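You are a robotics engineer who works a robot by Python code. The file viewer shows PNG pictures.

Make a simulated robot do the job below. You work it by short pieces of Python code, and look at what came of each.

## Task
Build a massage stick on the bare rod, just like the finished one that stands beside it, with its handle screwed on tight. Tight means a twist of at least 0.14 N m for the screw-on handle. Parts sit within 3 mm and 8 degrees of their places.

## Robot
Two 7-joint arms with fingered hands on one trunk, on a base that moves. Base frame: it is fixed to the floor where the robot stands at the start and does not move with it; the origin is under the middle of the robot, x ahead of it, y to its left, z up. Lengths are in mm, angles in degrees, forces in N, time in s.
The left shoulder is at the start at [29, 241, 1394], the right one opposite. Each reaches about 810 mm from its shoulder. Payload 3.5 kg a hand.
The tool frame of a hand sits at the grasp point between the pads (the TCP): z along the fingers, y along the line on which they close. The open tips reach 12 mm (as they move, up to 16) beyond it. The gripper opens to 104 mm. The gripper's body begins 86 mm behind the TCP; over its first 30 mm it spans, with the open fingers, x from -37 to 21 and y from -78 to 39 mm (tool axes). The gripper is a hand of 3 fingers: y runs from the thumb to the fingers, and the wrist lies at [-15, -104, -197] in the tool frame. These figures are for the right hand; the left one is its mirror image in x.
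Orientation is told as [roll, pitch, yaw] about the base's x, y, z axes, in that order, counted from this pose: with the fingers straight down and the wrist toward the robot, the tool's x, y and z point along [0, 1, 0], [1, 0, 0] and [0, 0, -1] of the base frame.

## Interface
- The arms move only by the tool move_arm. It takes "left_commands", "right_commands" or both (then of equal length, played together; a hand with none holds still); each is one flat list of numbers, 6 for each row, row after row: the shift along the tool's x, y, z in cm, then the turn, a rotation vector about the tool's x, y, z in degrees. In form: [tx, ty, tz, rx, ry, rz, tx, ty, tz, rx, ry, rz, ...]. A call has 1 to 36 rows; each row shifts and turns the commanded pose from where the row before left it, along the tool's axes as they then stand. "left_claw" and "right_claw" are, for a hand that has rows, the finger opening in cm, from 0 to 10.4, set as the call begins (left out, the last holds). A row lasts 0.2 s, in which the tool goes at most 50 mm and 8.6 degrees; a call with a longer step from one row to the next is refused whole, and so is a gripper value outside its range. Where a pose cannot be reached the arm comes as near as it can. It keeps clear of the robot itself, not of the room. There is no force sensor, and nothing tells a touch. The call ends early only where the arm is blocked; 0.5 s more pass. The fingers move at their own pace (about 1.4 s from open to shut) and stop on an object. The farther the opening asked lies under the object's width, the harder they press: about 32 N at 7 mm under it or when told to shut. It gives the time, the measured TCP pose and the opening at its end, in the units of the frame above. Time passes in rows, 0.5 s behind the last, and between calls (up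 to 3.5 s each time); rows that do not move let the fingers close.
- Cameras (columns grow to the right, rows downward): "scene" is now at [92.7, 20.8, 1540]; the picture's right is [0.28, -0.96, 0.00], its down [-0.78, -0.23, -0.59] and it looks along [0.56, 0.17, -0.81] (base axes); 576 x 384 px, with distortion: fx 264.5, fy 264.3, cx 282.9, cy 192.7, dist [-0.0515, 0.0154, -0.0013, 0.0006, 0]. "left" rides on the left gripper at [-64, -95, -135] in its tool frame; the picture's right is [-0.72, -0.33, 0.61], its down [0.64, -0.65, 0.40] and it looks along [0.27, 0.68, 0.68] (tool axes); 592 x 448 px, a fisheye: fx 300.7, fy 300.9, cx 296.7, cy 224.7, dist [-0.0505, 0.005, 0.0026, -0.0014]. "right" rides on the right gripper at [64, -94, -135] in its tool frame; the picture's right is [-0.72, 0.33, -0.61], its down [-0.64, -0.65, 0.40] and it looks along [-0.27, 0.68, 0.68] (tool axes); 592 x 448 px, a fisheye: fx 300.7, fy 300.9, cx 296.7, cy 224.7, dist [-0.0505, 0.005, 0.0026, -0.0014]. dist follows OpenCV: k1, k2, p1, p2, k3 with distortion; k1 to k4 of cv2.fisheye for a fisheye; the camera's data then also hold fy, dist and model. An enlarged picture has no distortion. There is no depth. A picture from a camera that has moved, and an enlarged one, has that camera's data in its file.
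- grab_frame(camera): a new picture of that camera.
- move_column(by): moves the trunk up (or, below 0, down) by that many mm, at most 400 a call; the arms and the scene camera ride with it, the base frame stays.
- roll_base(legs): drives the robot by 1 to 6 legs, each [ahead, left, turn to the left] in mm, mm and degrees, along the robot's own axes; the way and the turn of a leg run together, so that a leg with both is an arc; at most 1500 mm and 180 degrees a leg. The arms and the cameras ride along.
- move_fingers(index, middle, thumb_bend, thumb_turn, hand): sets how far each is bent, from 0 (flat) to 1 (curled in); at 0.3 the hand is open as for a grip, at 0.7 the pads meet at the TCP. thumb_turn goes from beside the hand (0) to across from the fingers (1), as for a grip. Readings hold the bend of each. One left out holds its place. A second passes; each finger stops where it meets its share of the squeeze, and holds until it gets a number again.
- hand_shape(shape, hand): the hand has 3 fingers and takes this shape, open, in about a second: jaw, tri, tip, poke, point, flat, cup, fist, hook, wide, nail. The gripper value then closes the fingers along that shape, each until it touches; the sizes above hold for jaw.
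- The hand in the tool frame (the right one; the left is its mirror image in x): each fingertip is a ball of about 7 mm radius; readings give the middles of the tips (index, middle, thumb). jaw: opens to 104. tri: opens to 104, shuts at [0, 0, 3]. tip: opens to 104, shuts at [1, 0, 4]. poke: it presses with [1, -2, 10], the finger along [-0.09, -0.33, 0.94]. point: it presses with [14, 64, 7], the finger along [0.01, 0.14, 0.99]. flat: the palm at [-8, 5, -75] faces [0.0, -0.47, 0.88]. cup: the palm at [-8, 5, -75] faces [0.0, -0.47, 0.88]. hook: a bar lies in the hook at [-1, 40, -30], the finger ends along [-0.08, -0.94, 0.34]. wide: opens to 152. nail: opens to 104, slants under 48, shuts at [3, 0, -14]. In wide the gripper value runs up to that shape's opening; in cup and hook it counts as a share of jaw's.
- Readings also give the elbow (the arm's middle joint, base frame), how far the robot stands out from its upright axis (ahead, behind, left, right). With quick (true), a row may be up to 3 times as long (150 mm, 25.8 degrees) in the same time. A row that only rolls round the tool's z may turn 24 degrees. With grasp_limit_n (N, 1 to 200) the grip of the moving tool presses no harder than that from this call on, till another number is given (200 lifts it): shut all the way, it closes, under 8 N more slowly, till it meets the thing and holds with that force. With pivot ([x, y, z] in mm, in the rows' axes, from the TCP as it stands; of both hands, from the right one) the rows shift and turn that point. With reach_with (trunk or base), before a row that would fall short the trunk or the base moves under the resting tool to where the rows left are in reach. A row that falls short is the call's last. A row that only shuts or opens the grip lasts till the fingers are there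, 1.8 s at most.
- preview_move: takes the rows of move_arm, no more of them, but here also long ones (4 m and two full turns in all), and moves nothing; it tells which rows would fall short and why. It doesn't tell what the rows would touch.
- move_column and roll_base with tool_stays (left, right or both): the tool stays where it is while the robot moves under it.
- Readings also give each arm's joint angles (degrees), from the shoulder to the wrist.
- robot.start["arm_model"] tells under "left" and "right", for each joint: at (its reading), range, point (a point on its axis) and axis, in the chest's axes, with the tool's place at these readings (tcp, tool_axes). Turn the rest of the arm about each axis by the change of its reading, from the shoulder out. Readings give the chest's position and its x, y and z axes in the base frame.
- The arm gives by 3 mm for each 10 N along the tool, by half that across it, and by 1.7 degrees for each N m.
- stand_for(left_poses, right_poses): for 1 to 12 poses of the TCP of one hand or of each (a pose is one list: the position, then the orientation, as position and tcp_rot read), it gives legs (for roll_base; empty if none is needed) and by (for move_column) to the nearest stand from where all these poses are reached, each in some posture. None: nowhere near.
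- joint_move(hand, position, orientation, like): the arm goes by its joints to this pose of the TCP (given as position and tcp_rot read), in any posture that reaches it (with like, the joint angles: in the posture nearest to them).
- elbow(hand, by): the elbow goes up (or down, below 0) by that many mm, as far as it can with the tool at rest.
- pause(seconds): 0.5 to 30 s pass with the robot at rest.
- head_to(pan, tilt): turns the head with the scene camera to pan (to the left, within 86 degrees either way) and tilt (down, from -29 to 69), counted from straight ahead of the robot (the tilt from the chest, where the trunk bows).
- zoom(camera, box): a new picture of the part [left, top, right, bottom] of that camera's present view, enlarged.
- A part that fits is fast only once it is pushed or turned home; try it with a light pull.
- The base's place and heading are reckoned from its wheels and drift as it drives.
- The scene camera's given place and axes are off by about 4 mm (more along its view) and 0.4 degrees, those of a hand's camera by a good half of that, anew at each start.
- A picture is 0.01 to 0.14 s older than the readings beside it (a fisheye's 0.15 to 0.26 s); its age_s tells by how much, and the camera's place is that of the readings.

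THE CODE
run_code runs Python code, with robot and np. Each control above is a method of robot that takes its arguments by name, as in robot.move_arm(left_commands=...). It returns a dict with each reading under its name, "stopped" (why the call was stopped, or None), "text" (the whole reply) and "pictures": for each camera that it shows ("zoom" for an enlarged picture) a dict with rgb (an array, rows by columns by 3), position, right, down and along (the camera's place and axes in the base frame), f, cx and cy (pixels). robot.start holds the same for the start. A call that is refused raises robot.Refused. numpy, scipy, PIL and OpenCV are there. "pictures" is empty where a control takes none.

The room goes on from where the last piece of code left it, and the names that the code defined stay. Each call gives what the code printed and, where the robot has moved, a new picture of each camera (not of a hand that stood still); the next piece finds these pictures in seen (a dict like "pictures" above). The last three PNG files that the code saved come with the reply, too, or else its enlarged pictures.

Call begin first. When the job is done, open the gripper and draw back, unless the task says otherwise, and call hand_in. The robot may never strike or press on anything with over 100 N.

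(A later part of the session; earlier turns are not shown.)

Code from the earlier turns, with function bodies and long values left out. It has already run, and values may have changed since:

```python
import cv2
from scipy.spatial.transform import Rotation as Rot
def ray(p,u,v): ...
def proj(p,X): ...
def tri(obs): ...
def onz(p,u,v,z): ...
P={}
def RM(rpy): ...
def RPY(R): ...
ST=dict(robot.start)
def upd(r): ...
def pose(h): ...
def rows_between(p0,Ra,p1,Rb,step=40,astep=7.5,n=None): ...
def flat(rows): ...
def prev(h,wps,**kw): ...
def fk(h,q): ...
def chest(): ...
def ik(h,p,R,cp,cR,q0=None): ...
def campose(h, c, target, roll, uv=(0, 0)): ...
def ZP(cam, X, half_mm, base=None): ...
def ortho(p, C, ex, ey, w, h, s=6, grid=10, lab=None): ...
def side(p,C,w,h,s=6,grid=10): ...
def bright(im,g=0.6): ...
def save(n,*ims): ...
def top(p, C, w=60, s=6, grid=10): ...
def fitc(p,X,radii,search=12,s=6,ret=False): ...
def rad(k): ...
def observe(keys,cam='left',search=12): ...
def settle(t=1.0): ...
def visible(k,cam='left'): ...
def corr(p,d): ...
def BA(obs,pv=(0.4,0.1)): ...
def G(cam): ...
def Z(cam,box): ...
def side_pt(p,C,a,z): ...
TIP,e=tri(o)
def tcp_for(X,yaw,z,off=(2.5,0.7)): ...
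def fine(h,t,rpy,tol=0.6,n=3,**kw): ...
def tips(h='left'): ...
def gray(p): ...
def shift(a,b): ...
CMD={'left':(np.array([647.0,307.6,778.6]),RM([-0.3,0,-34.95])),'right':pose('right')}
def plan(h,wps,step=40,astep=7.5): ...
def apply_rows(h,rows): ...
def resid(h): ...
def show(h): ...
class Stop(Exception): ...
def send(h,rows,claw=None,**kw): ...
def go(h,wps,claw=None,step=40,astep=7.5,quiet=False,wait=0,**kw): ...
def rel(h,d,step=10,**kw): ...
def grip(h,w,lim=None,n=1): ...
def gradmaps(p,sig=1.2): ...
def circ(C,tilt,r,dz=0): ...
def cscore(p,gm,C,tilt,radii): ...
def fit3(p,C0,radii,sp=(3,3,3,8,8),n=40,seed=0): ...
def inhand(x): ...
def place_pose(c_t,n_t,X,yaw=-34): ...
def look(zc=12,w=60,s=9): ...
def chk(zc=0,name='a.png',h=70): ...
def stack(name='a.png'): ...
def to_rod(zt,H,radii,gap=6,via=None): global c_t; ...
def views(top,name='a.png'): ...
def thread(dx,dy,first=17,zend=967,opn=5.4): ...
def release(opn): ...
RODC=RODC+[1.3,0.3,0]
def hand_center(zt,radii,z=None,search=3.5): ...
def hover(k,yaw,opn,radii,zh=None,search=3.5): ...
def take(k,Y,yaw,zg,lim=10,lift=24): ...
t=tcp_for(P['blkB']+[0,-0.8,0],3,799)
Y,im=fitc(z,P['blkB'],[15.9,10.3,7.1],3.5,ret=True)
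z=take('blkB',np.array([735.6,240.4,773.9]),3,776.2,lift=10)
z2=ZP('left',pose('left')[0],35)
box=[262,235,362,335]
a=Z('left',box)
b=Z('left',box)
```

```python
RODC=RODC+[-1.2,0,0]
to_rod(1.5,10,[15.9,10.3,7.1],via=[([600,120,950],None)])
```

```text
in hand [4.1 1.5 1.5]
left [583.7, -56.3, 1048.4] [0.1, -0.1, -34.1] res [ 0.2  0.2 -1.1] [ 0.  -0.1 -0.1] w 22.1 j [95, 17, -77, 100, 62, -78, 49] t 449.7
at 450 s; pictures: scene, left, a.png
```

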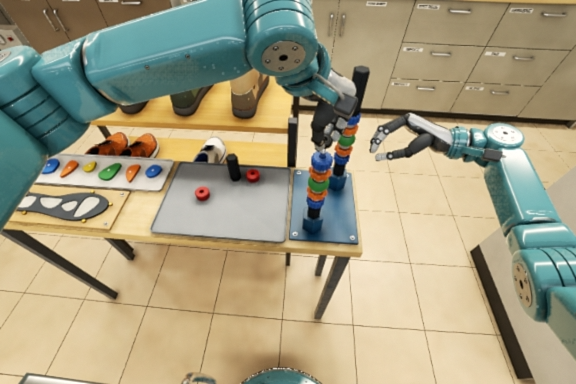

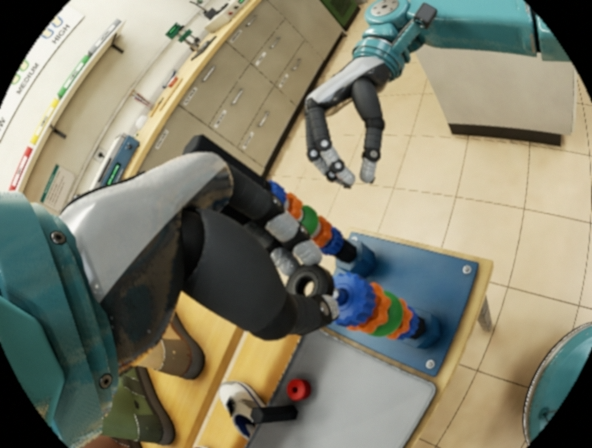

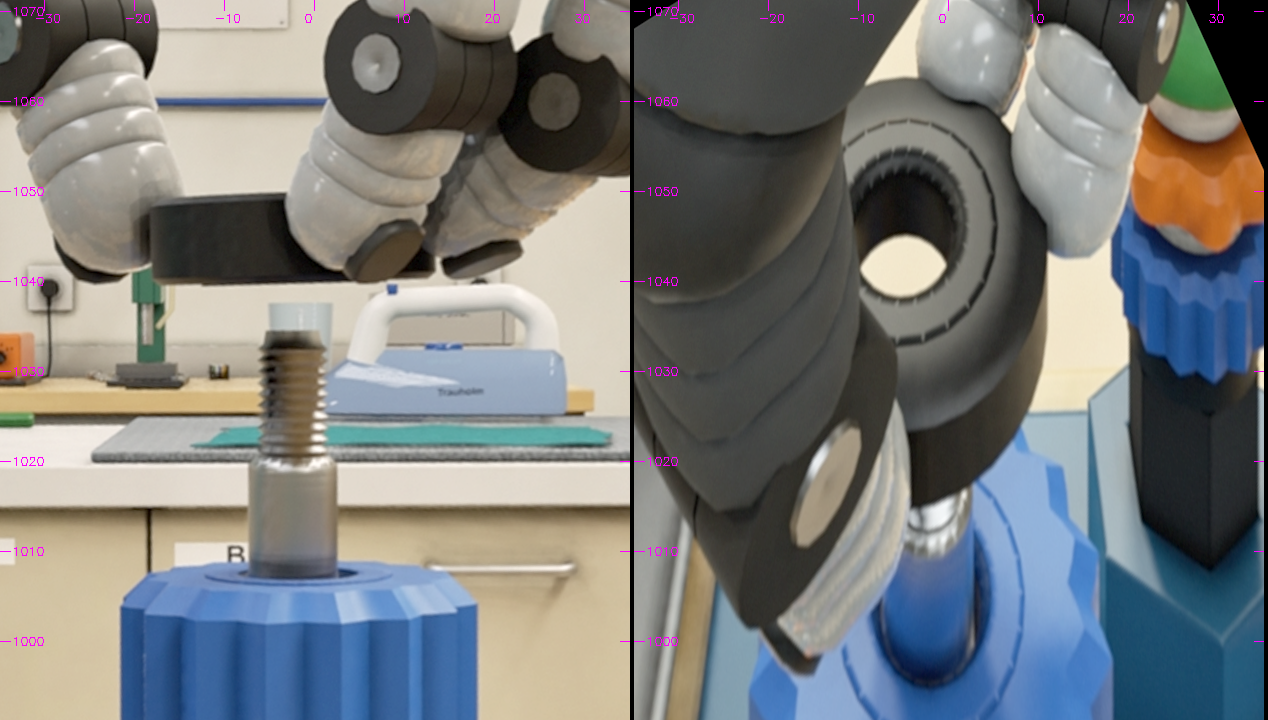

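```python
rel('left',[0.1,-2.8,0],quiet=True);rel('left',[0,0,-16],step=4,wait=0.8);chk(-5,'b.png')
if resid('left')[0][2]<1.8:
    rel('left',[0,0,-14],step=3.5,wait=0.8)
chk(-12,'a.png')
```

```text
left [583.7, -57.9, 1031.7] [0.0, -0.1, -34.2] res [ 0.1  1.4 -1.8] [-0.1 -0.1 -0.2] w 22.1 j [95, 17, -79, 101, 61, -76, 50] t 452.4
left [584.9, -59.3, 1019.1] [0.0, 0.1, -34.1] res [ 1.3 -0.  -0.4] [ 0.1  0.1 -0.1] w 22.1 j [93, 17, -80, 101, 59, -75, 51] t 454.4
at 454 s; pictures: scene, left, b.png, a.png
```

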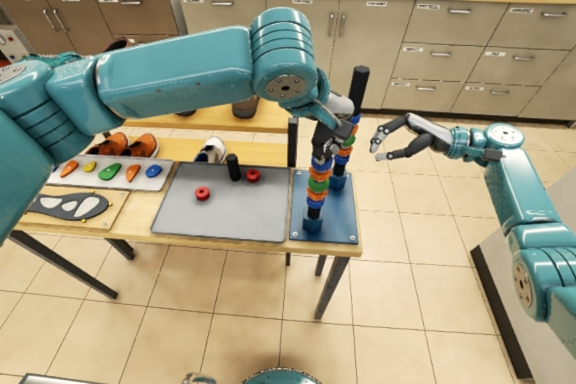

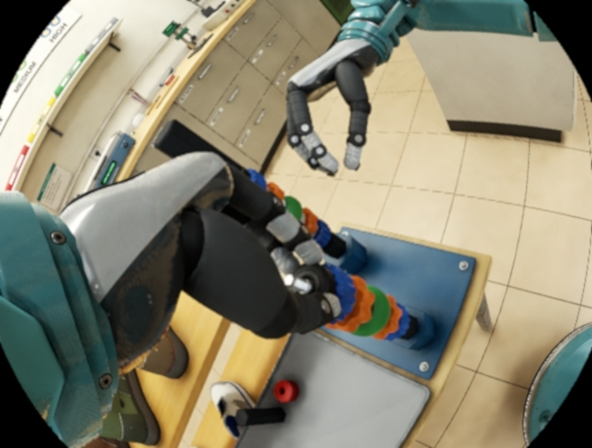

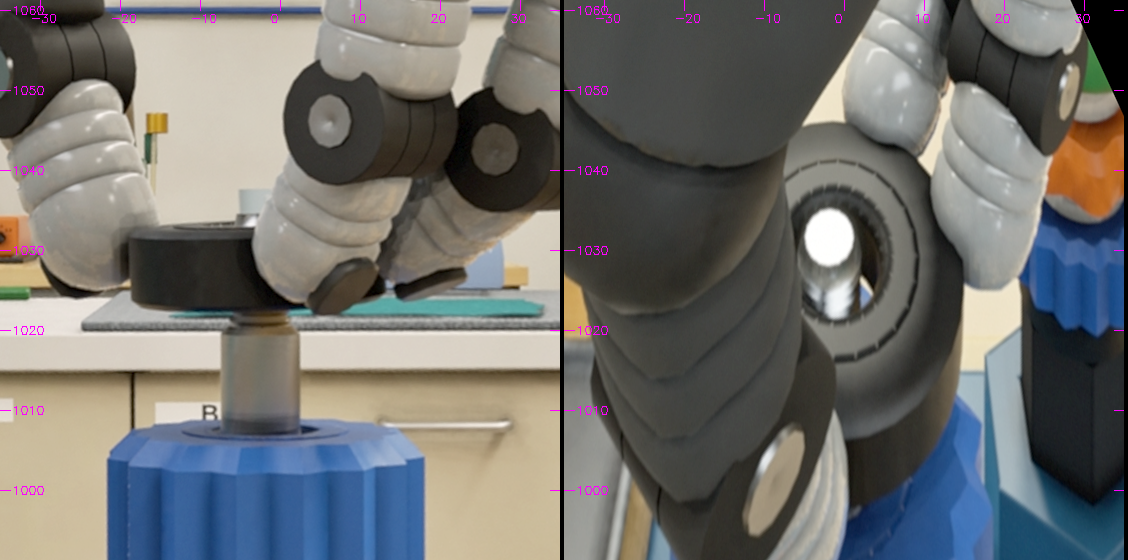

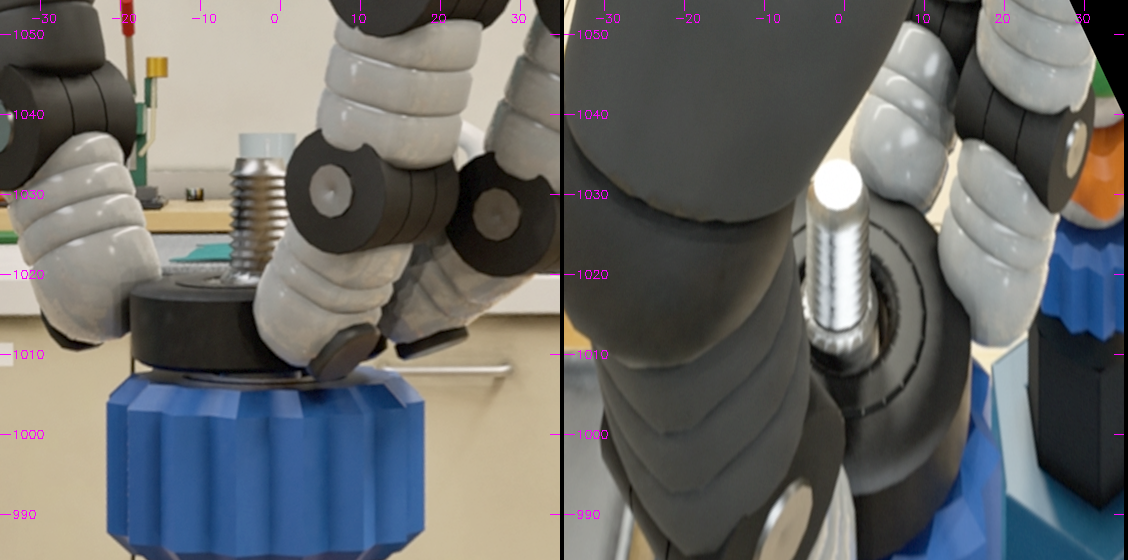

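```python
release(4.6)
P['handle']=np.array([729,167,846.5]);HV=[]
for pos,rpy in [([640,230,900],[0,0,-10]),([650,290,860],[0,0,-30]),([650,120,900],[0,0,20])]:
    go('left',([([600,90,1075],[0,0,-25])] if not HV else [])+[(pos,rpy)],step=30,wait=1.0)
    HV.append(ZP('left',P['handle']+[0,0,-20],60))
save('a.png',*[bright(top(z,P['handle'],60,7),.55) for z in HV])
```

```text
left [585.1, -58.9, 1073.7] [0.0, 0.0, -34.2] res [ 1.5  0.4 -1.3] [ 0.   0.  -0.2] w 45.9 j [98, 16, -76, 99, 65, -79, 48] t 458.3
left [640.3, 230.0, 898.5] [-0.1, 0.1, -9.6] res [ 0.3 -0.  -1.5] [-0.1  0.1  0.4] w 45.9 j [77, 55, -80, 104, 50, -58, 47] t 462.6
left [649.6, 289.3, 858.8] [0.1, 0.1, -29.7] res [-0.4 -0.7 -1.2] [0.1 0.  0.3] w 45.9 j [76, 59, -84, 88, 79, -40, 0] t 464.6
left [649.8, 121.1, 898.4] [0.2, 0.1, 19.9] res [-0.2  1.1 -1.6] [ 0.2  0.2 -0.1] w 45.9 j [77, 29, -80, 97, 35, -89, 86] t 467.4
at 467 s; pictures: scene, left, b.png, a.png
```

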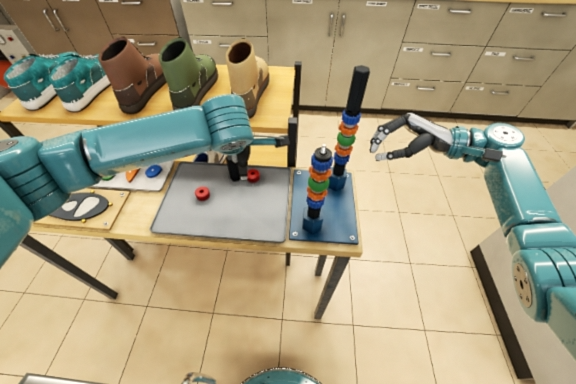

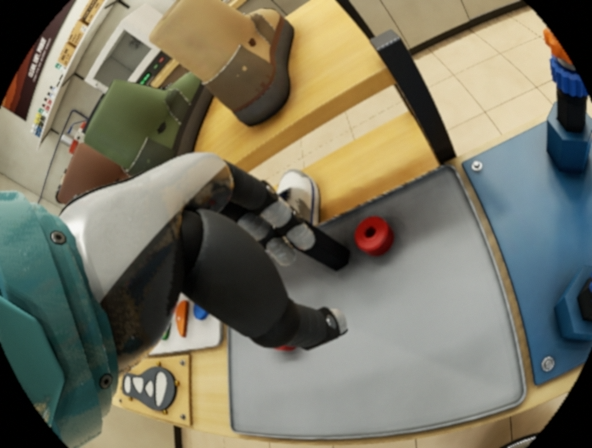

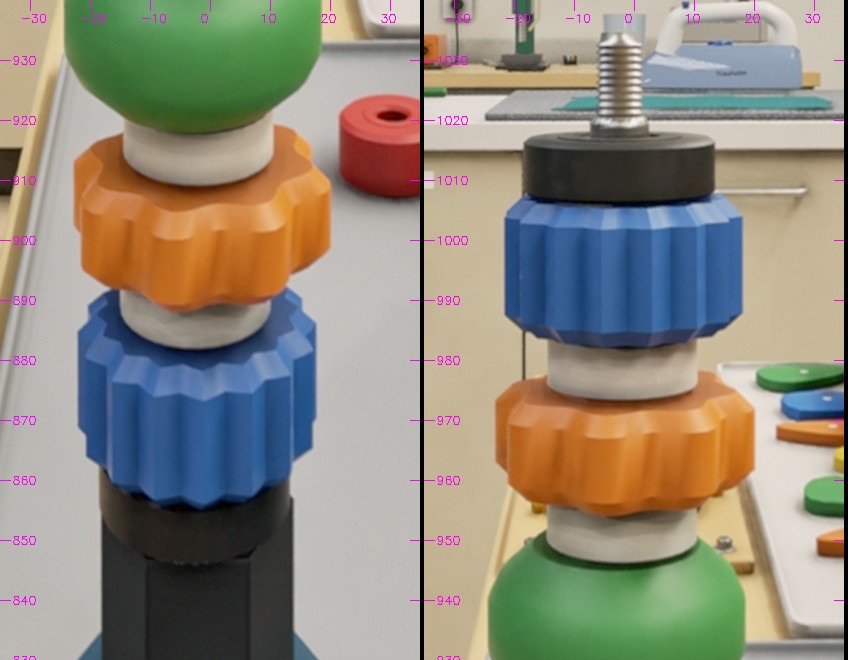

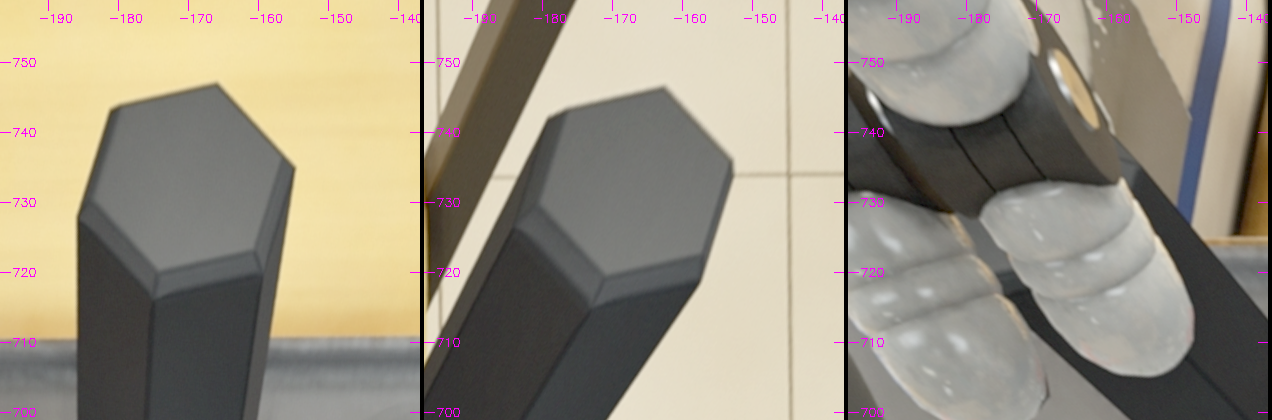

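```python
P['handle']=np.array([728.3,170.0,850.5]);yh=-47.4
t=tcp_for(P['handle']+[0,-0.5,0],yh,870)
wps=[([660,160,900],[0,0,yh]),([690,168,872],None,15),(t,None,8)]
prev('left',wps+[(t+[0,0,-48],None)])
go('left',wps,claw=4.6,step=25,wait=1.0)
def hexpts(C,az,r,dz=0): return np.array([np.array(C)+[r*np.cos(np.radians(az+60*i)),r*np.sin(np.radians(az+60*i)),dz] for i in range(6)])
def drawhex(z,C,az,L=87):
    im=bright(z['rgb'],.6).copy()
    for r,dz in((14.3,0),(16.2,-L+1)):
        for u,v in proj(z,hexpts(C,az,r,dz)): cv2.circle(im,(int(u),int(v)),2,(255,0,255),-1)
    return im
z=ZP('left',P['handle']+[0,0,-30],60)
zs=Z('scene',[190,110,310,190])
save('a.png',drawhex(z,P['handle'],-17.4),zs['rgb']);save('b.png',bright(top(z,P['handle'],60,7),.55))
```

```text
every row is in reach
left fingertips at the last pose, as now bent (base frame): [[742.0, 143.0, 817.0], [755.0, 155.0, 817.0], [705.0, 192.0, 818.0]]
left [725.6, 169.3, 869.3] [0.0, 0.0, -47.5] res [-0.4  1.  -0.7] [-0.  -0.  -0.1] w 45.9 j [78, 32, -78, 59, 91, -49, -28] t 472.1
at 472 s; pictures: scene, left, a.png, b.png
```

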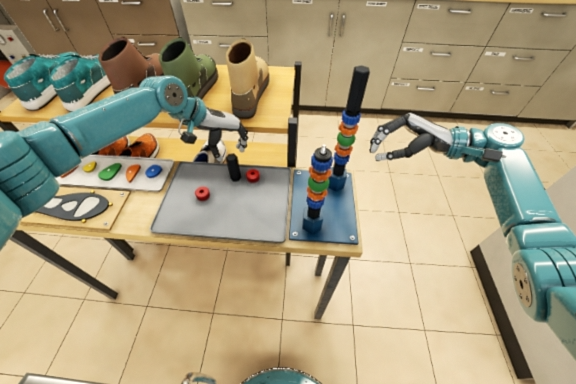

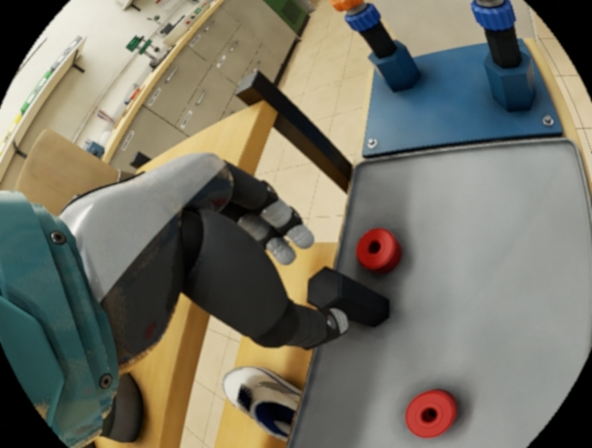

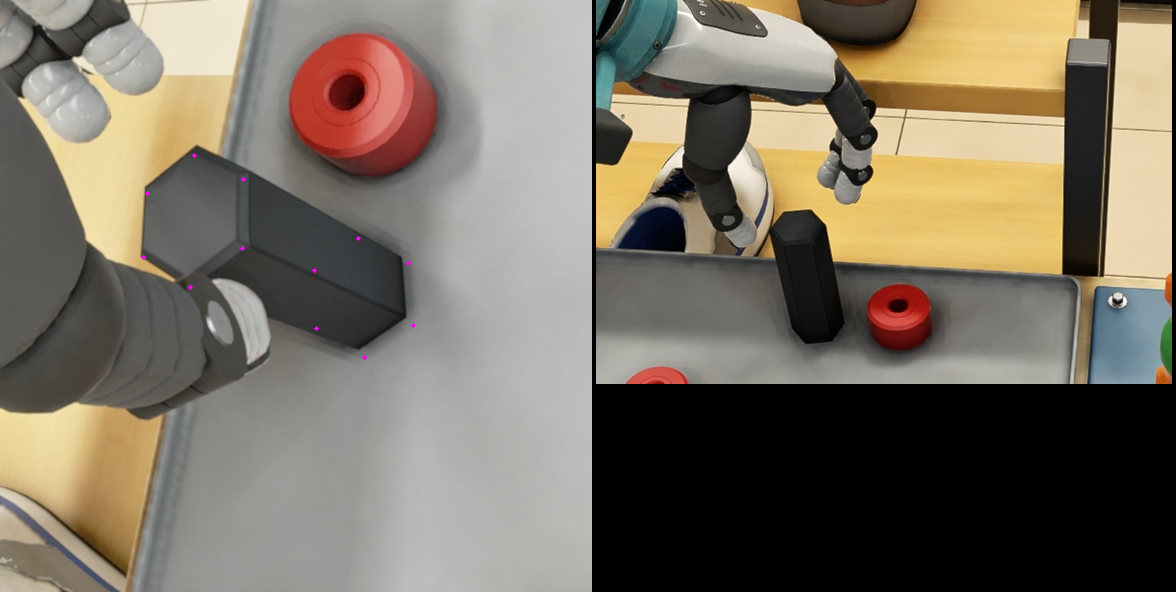

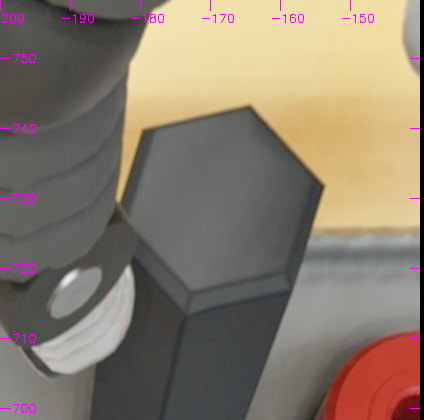

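```python
P['handle']=np.array([729.8,168.5,850.3])
t=tcp_for(P['handle']+[0.2,-0.7,0],yh,824,off=(2.5,-0.7))
go('left',[(np.r_[t[:2],868],None,5),(t,None,7)],wait=0.8)
z0=ZP('left',pose('left')[0],45)
grip('left',0,6,n=6);settle(1.0);show('left');print(ST['left_fingertips'])
z1=ZP('left',pose('left')[0],45)
save('a.png',bright(z0['rgb'],.7),bright(z1['rgb'],.7))
```

```text
left [729.3, 164.9, 822.2] [0.0, 0.0, -47.5] res [ 0.7 -0.7 -1.8] [-0.  -0.  -0.1] w 45.9 j [75, 28, -79, 51, 94, -45, -34] t 475.0
left [729.4, 165.0, 822.2] [0.0, 0.0, -47.5] res [ 0.8 -0.6 -1.8] [-0.  -0.  -0.1] w 24.3 j [75, 28, -79, 51, 94, -45, -34] t 478.3
[[-6.1, 17.9, 4.3], [10.8, 19.2, 4.4], [-0.5, -21.0, 3.5]]
at 478 s; pictures: scene, left, a.png
```

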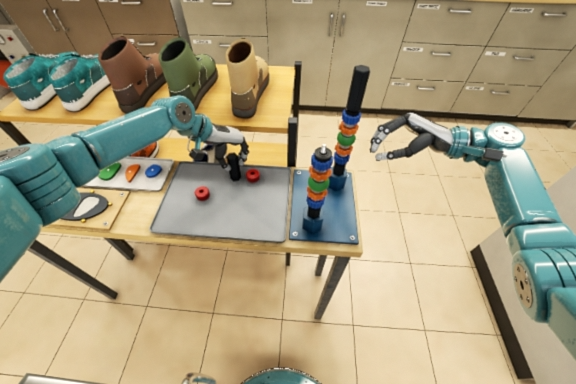

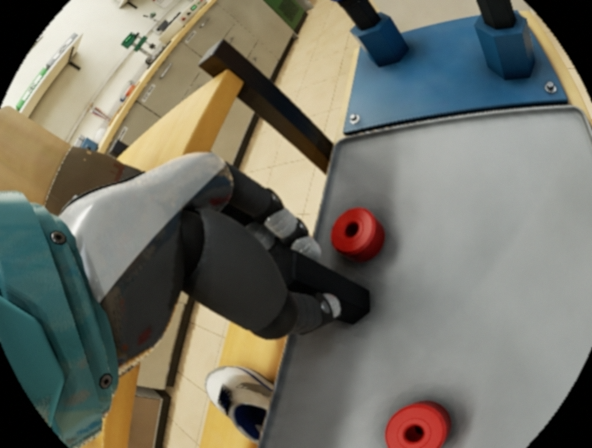

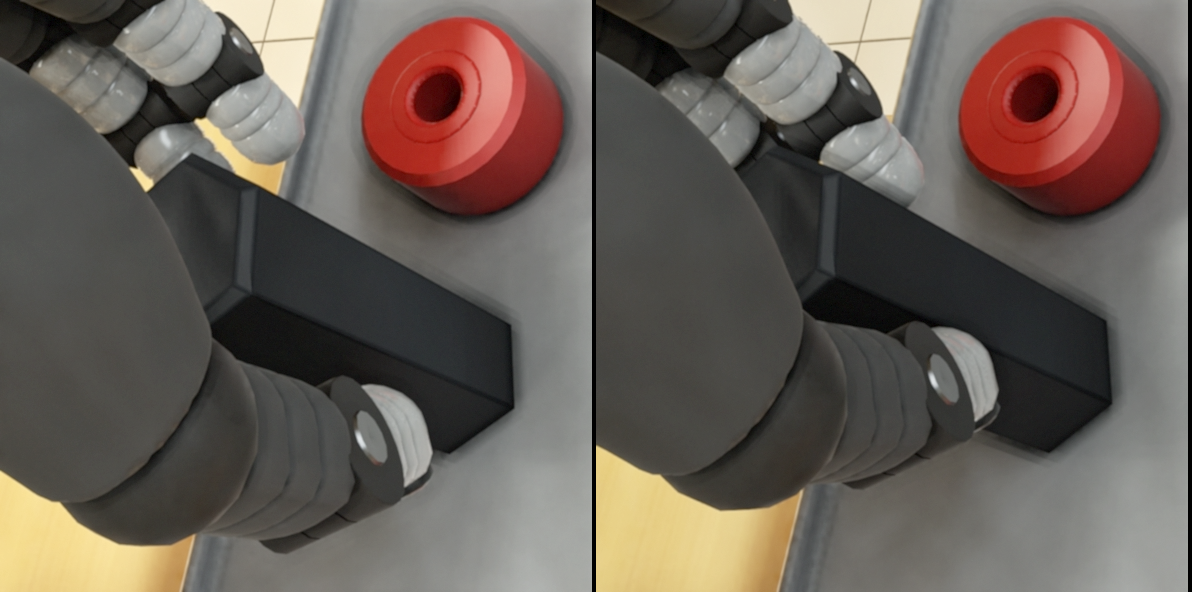

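```python
R=CMD['left'][1]
rel('left',-1.6*R[:,1],wait=0.6)
grip('left',0,15,n=3);settle(0.6);print(ST['left_fingertips'])
z1=ZP('left',pose('left')[0],45)
rel('left',[0,0,12],step=4,wait=0.6)
go('left',[([650,168,838],None,12)],wait=1.5);print(ST['left_fingertips'])
z2=ZP('left',pose('left')[0],45)
save('a.png',bright(z1['rgb'],.7),bright(z2['rgb'],.7))
```

```text
left [728.9, 166.8, 823.0] [0.0, 0.1, -47.4] res [ 1.3  0.  -1. ] [0.1 0.1 0. ] w 24.3 j [75, 28, -79, 52, 94, -45, -34] t 479.3
[[-6.8, 16.5, 3.9], [10.3, 17.5, 3.4], [-0.5, -19.4, 2.4]]
left [727.6, 169.3, 835.7] [0.0, 0.1, -47.5] res [ 0.   2.5 -0.3] [ 0.1  0.1 -0.1] w 21.9 j [76, 29, -79, 54, 93, -46, -32] t 482.3
left [649.6, 168.8, 837.7] [0.0, 0.1, -47.5] res [-0.4  0.8 -0.3] [ 0.1  0.1 -0.1] w 21.8 j [75, 44, -85, 84, 80, -41, -10] t 485.8
[[-7.3, 17.7, 4.7], [10.3, 17.5, 3.4], [-0.5, -19.4, 2.4]]
at 486 s; pictures: scene, left, a.png
```

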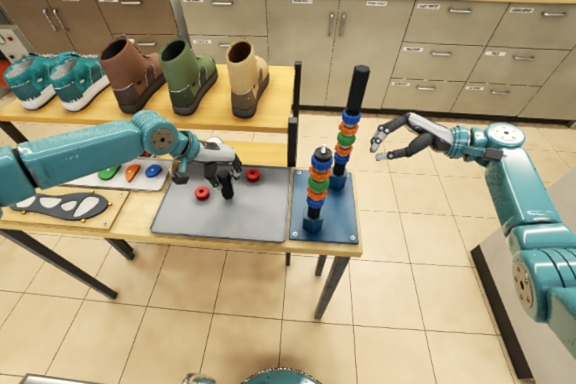

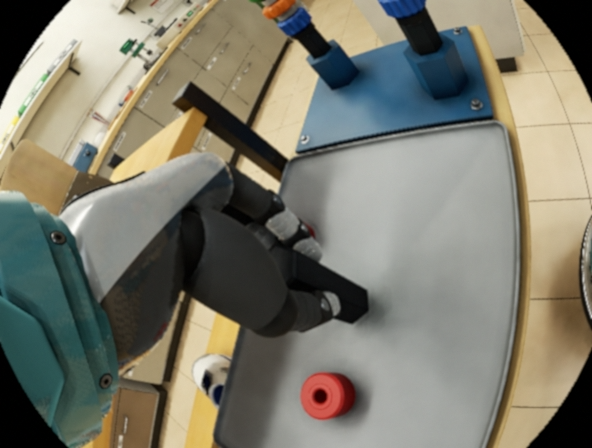

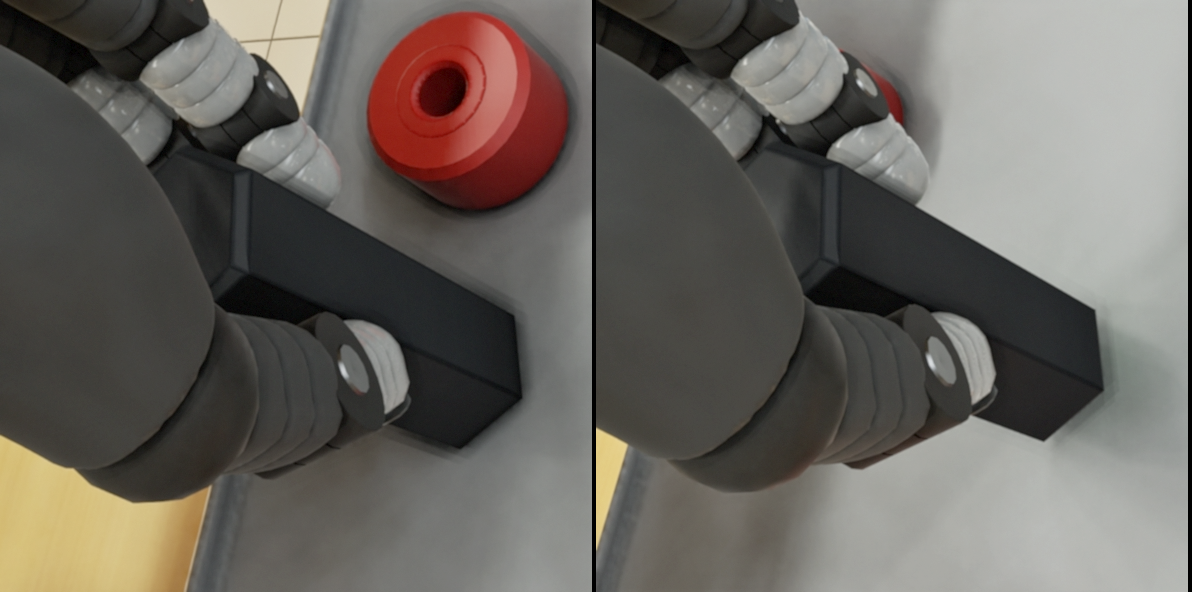

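```python
c_t=np.array([2.5,0,59.5])
t,R=place_pose(c_t,np.array([0,0,-1.]),RODC+[0,0,50])
go('left',[([630,150,950],None),([610,80,1120],R),(t,R,15)],step=25,wait=1.0)
zr=ZP('right',TIP+[0,0,60],70)
save('a.png',bright(side(zr,TIP+[0,0,60],90,140,5),.55),bright(ZP('right',TIP+[0,0,50],25)['rgb'],.5))
def yawpath(c,z,y0,y1,ct,n=None):
    n=n or int(np.ceil(abs(y1-y0)/6));out=[]
    for y in np.linspace(y0,y1,n+1)[1:]:
        R=RM([0,0,y]);t=np.r_[c[:2],0]-R@np.r_[ct[:2],0];t[2]=z;out.append((t,R))
    return out
for y1 in(20,40,-130,-160):
    print(y1);prev('left',[(np.r_[t[:2],1092],None)]+yawpath(RODC,1092,-34,y1,c_t,n=12))
```

```text
left [586.4, -54.5, 1139.8] [0.1, 0.0, -33.9] res [ 0.7  1.5 -1.7] [ 0.1 -0.1  0.1] w 21.7 j [109, 16, -77, 94, 76, -79, 46] t 491.7
20
every row is in reach
left fingertips at the last pose, as now bent (base frame): [[607.0, -56.0, 1086.0], [602.0, -39.0, 1087.0], [571.0, -62.0, 1087.0]]
40
every row is in reach
left fingertips at the last pose, as now bent (base frame): [[607.0, -49.0, 1086.0], [597.0, -35.0, 1087.0], [576.0, -68.0, 1087.0]]
-130
every row is in reach
left fingertips at the last pose, as now bent (base frame): [[571.0, -62.0, 1086.0], [583.0, -73.0, 1087.0], [598.0, -38.0, 1087.0]]
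-160
left hand would fall short: row 12, 13 (row 12: joint 6 at its end (1 is at the shoulder); short by 1.0 mm and 4.0 degrees; no clear posture reaches the last pose from here; it does with the base 100.0 mm ahead and 0.0 to the left; it does with the tool turned by [10.0, -28.0, 0.0] degrees about the base axes; with reach_with the robot looks for a place from which the rows are in reach)
left fingertips at the last pose, as now bent (base frame): [[569.0, -51.0, 1086.0], [574.0, -67.0, 1087.0], [605.0, -44.0, 1087.0]]
at 492 s; pictures: scene, left, a.png
```

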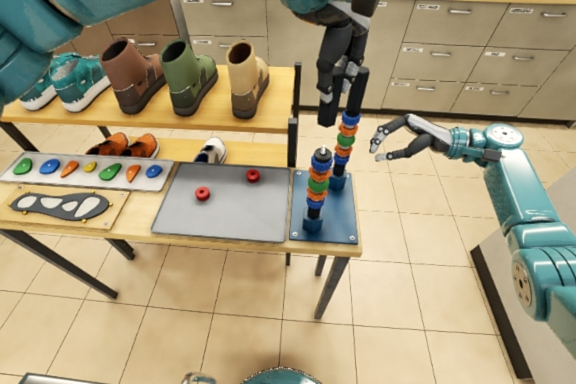

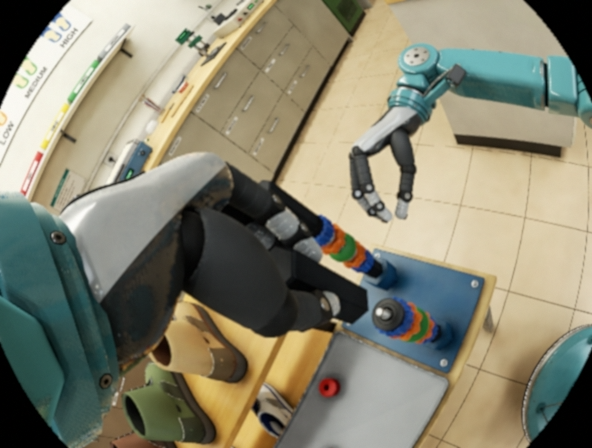

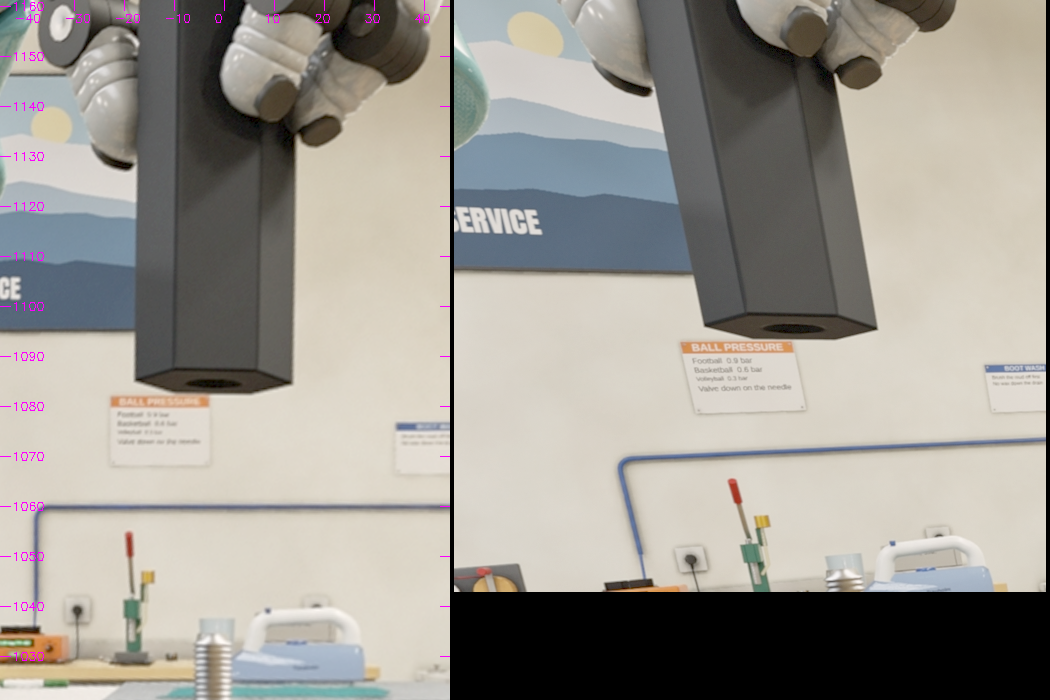

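```python
def edges(im,s,w,zc,h,z):
    g=im.astype(float).mean(2);y=int(round(h*s/2-(z-zc)*s-.5));row=g[y-2:y+3].mean(0);c=len(row)//2-int(2.4*s)
    th=(row[c-40:c+40].mean()+150)/2
    l=c
    while l>0 and row[l]<th:l-=1
    r=c
    while r<len(row)-1 and row[r]<th:r+=1
    lf=l+(row[l]-th)/(row[l]-row[l+1]);rf=r-(row[r]-th)/(row[r]-row[r-1]);return (lf+.5)/s-w/2,(rf+.5)/s-w/2
def measure(zs=(1042,1046,1052,1064,1070,1078),zc=1058):
    C=np.r_[TIP[:2],zc];zr=ZP('right',C,50);im=side(zr,C,60,90,8,0)
    e=np.array([edges(im,8,60,zc,90,z) for z in zs]);return e,side(zr,C,60,90,8),zr
def pose_at(y,zb,ct,nt=np.array([0,0,-1.]),c=None):
    c=RODC if c is None else c
    R0_=RM([0,0,0]);n=R0_@nt;ax=np.cross(n,[0,0,1]);Q=Rot.from_rotvec(ax).as_matrix()
    R=Rot.from_euler('z',y,degrees=True).as_matrix()@Q@R0_
    return np.r_[c[:2],zb]-R@ct,R
def sweep(y0,y1,zb0,zb1,ct,nt=np.array([0,0,-1.]),da=7,c=None):
    n=max(1,int(np.ceil(abs(y1-y0)/da)));return [pose_at(y,z,ct,nt,c) for y,z in zip(np.linspace(y0,y1,n+1)[1:],np.linspace(zb0,zb1,n+1)[1:])]
go('left',[pose_at(-34,1038,c_t)+(10,)],quiet=True)
ims=[];ME=[];yc=-34
for y in(-140,-95,-50,-5,40):
    go('left',sweep(yc,y,1038,1038,c_t),wait=1.0);yc=y
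    e,im,zr=measure();ME.append((y,e));print(y,np.round(e.mean(1),2).tolist(),np.round(e[:,1]-e[:,0],1).tolist());ims.append(cv2.resize(bright(im,.6),None,fx=.6,fy=.6,interpolation=cv2.INTER_AREA))
save('a.png',*ims)
```

```text
left [586.2, -51.8, 1095.7] [-0.3, 0.0, -139.9] res [ 0.7  0.2 -1.8] [0.2 0.2 0.1] w 21.9 j [105, -10, -72, 26, 116, -109, -93] t 497.7
-140 [-1.29, -1.11, -0.91, -0.83, -0.78, -0.74] [31.1, 30.8, 30.6, 30.6, 30.7, 30.7]
left [584.8, -54.6, 1094.7] [-0.2, 0.1, -94.8] res [ 0.2 -0.9 -2.8] [0.1 0.2 0.2] w 21.4 j [106, 14, -82, 73, 116, -71, -37] t 500.4
-95 [-1.63, -1.46, -1.2, -0.7, -0.46, -0.13] [31.9, 31.9, 32.0, 32.0, 32.0, 32.1]
left [585.1, -55.0, 1095.9] [-0.1, 0.0, -50.2] res [-0.1  0.5 -1.6] [-0.1  0.1 -0.2] w 21.9 j [117, 20, -96, 95, 91, -56, 29] t 503.4
-50 [-2.08, -1.93, -1.73, -1.33, -1.12, -0.85] [31.2, 31.3, 31.3, 31.2, 31.2, 31.3]
left [587.8, -57.1, 1095.5] [0.3, 0.1, -4.7] res [ 0.9 -0.7 -2. ] [0.3 0.1 0.3] w 21.9 j [127, 8, -103, 96, 81, -74, 85] t 506.2
-5 [-3.51, -3.45, -3.35, -3.17, -3.07, -2.98] [28.4, 28.4, 28.3, 28.3, 28.3, 28.3]
left [589.0, -56.1, 1096.0] [-0.1, -0.1, 40.3] res [ 0.3 -0.3 -1.5] [-0.  -0.1  0.3] w 21.8 j [121, -7, -98, 76, 82, -104, 117] t 509.2
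40 [-4.77, -4.81, -4.89, -5.01, -5.07, -5.18] [30.3, 30.3, 30.3, 30.3, 30.2, 30.3]
at 509 s; pictures: scene, left, a.png
```

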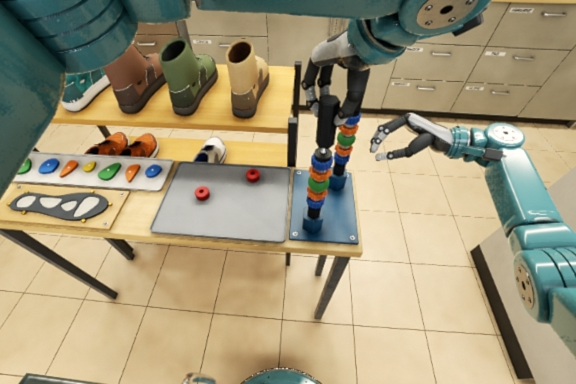

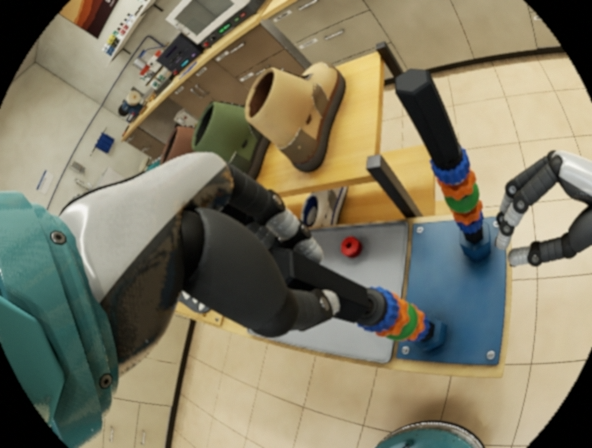

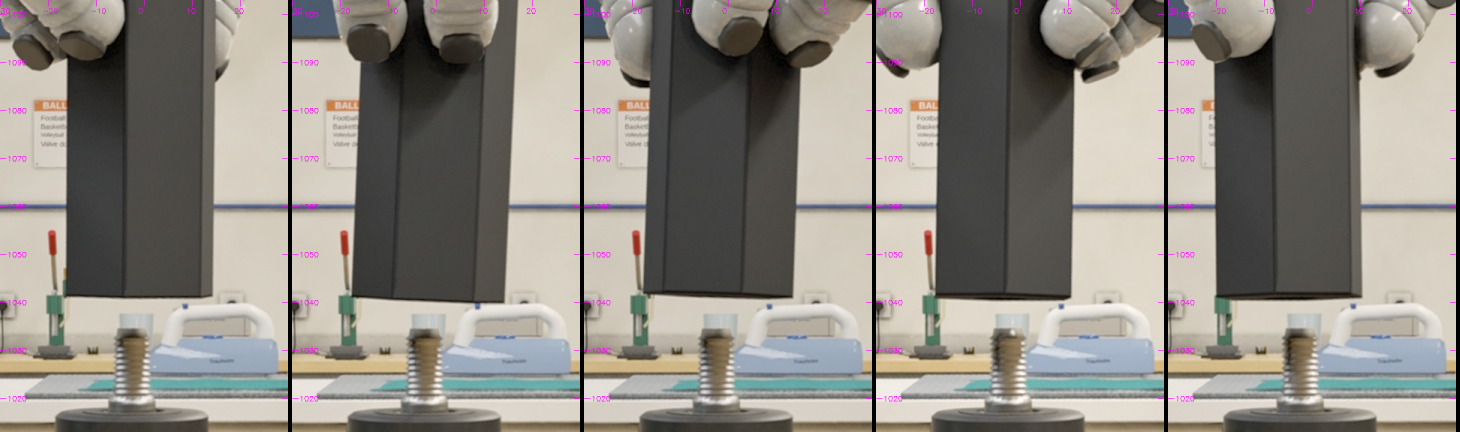

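```python
c_t=np.array([4.2,-0.75,59.5]);n_t=np.array([np.sin(np.radians(1.85)),np.sin(np.radians(0.7)),-1]);n_t/=np.linalg.norm(n_t)
RODC=np.array([587.7,-54.3,1032.])
go('left',[pose_at(40,1036,c_t,n_t)],wait=1.0)
e,im,zr=measure(zs=(1041,1046,1052,1064,1070,1078));print(np.round(e.mean(1),2).tolist())
C=np.r_[TIP[:2],1050];zs=ZP('scene',C,45);zl=ZP('left',C,45)
save('a.png',bright(im,.6),bright(side(zs,C,60,90,8),.6),bright(side(zl,C,56,90,8),.6))
```

```text
left [591.4, -59.1, 1094.1] [1.8, -0.8, 40.0] res [-0.3 -0.1 -1.2] [ 0.  -0.1  0. ] w 21.8 j [120, -9, -99, 72, 82, -104, 115] t 510.9
[-3.75, -2.49, -2.47, -2.46, -2.45, -2.48]
at 511 s; pictures: scene, a.png
```

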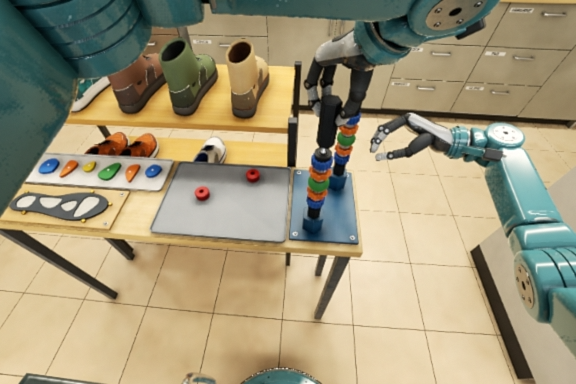

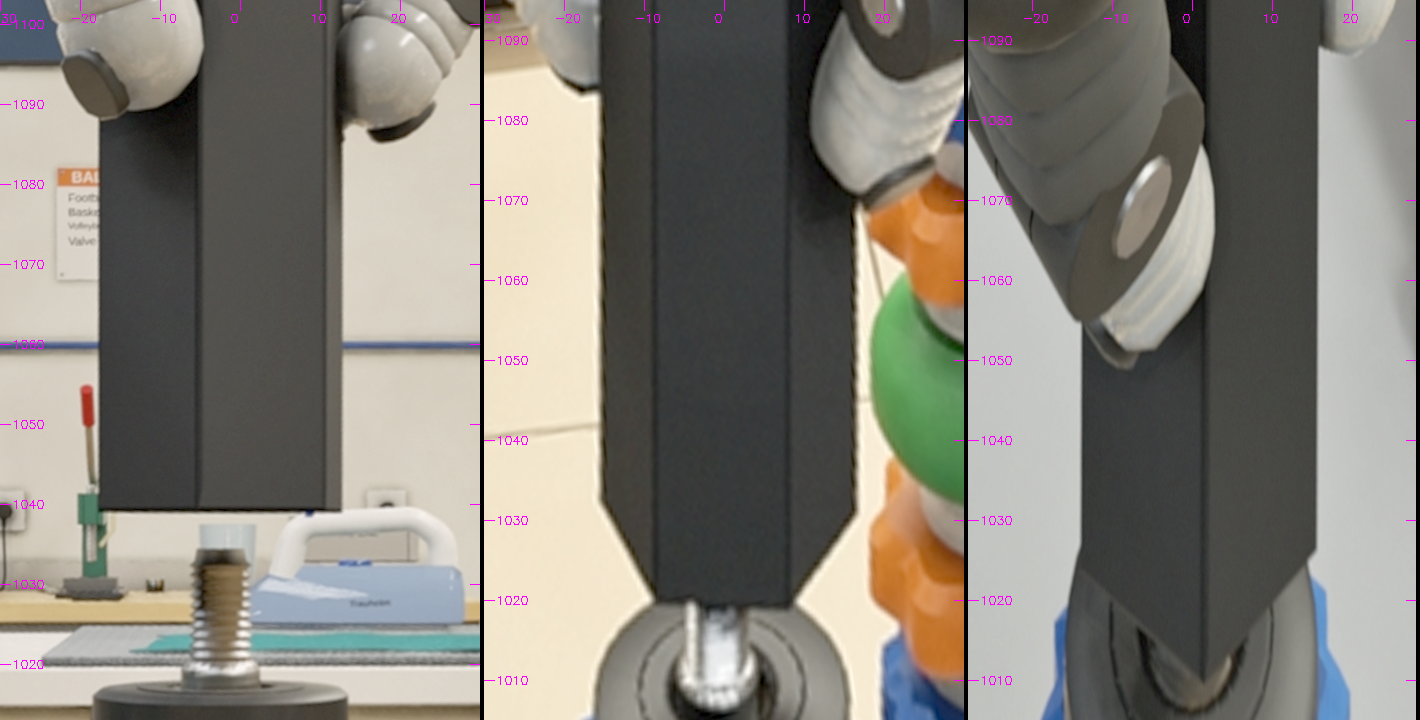

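```python
RODC[1]+=1.3
def bottom(ret=False):
    C=np.r_[TIP[:2],1035];zr=ZP('right',C,36);s=10;im=side(zr,C,50,50,s,0);g=im.astype(float).mean(2);out=[]
    for a in(-11.5,6.8):
        x=int((a+25)*s);col=g[:,x-4:x+5].mean(1);base=np.median(col[10:40]);y=40
        while y<len(col)-1 and abs(col[y]-base)<28 or (y<len(col)-1 and col[y]<base): y+=1
        out.append(1060-y/s)
    return (out,side(zr,C,50,50,s)) if ret else out
ims=[]
for zb in(1036,1033,1031,1029.5,1028,1026.5):
    go('left',[pose_at(40,zb,c_t,n_t)+(2,)],wait=0.7,quiet=True);b,im=bottom(True);print(zb,np.round(b,2),resid('left')[0]);ims.append(cv2.resize(bright(im,.7),None,fx=.7,fy=.7,interpolation=cv2.INTER_AREA))
save('a.png',np.vstack([np.hstack(ims[:3]),np.hstack(ims[3:])]))
```

```text
1036 [1038.9 1038.9] [ 0.8  0.3 -2.2]
1033 [1036.3 1036.2] [ 0.3 -0.8 -0.8]
1031 [1034.1 1033.9] [-0.5  0.7 -2.3]
1029.5 [1032.8 1032.7] [ 0.7 -0.9 -0.9]
1028 [1030.4 1030.4] [ 0.5 -0.9 -3.3]
1026.5 [1029.3 1029.3] [ 0.7  1.2 -1.3]
at 518 s; pictures: scene, left, a.png
```

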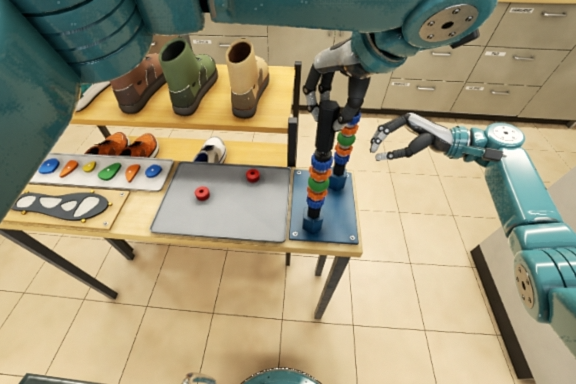

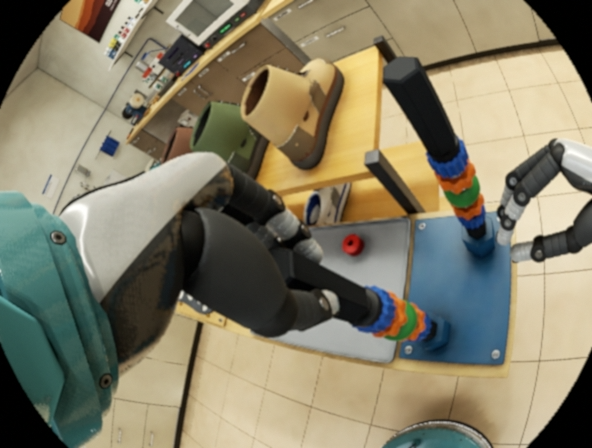

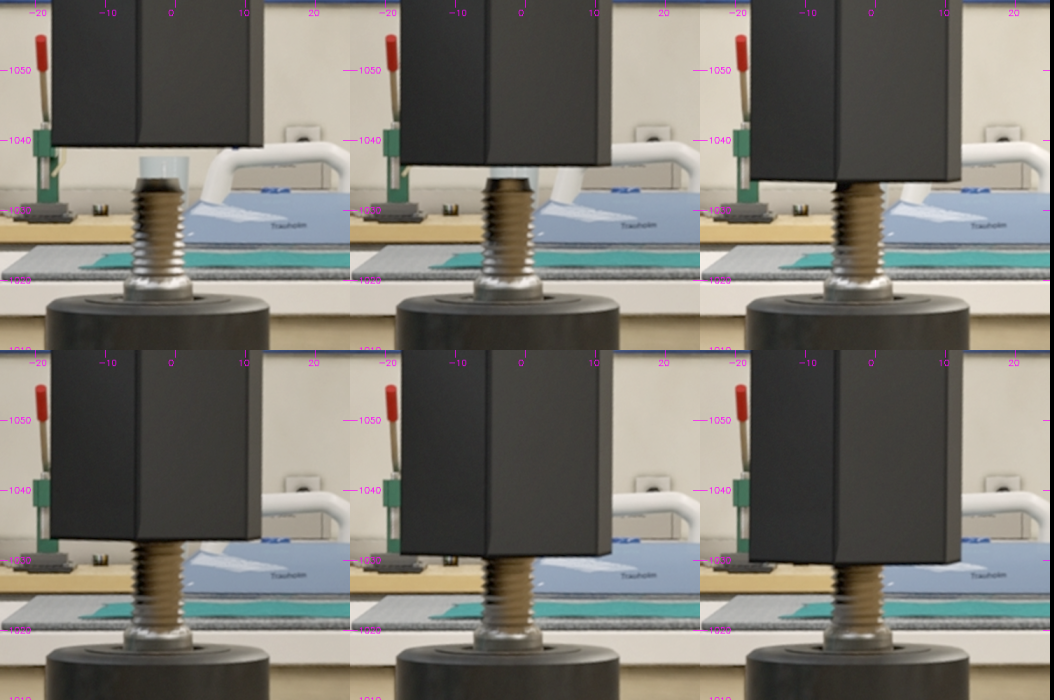

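```python
ims=[];last=1029.3;zb=1026.5
for i in range(8):
    zb-=1.3
    go('left',[pose_at(40,zb,c_t,n_t)+(2,)],wait=0.7,quiet=True);b,im=bottom(True);print(zb,np.round(b,2),resid('left')[0]);ims.append(cv2.resize(bright(im,.7),None,fx=.7,fy=.7,interpolation=cv2.INTER_AREA))
    if np.mean(b)-(zb+2.9)>1.1: break
save('a.png',*ims[-4:])
```

```text
1025.2 [1028.  1027.7] [-0.4 -0.8 -2.3]
1023.9000000000001 [1026.8 1026.5] [-0.2  2.  -2. ]
1022.6000000000001 [1025.1 1025.1] [ 0.5  1.  -2. ]
1021.3000000000002 [1025.1 1025. ] [ 0.3  1.  -1. ]
1020.0000000000002 [1025.2 1025.1] [-0.4  0.3  0.8]
at 524 s; pictures: scene, left, a.png
```

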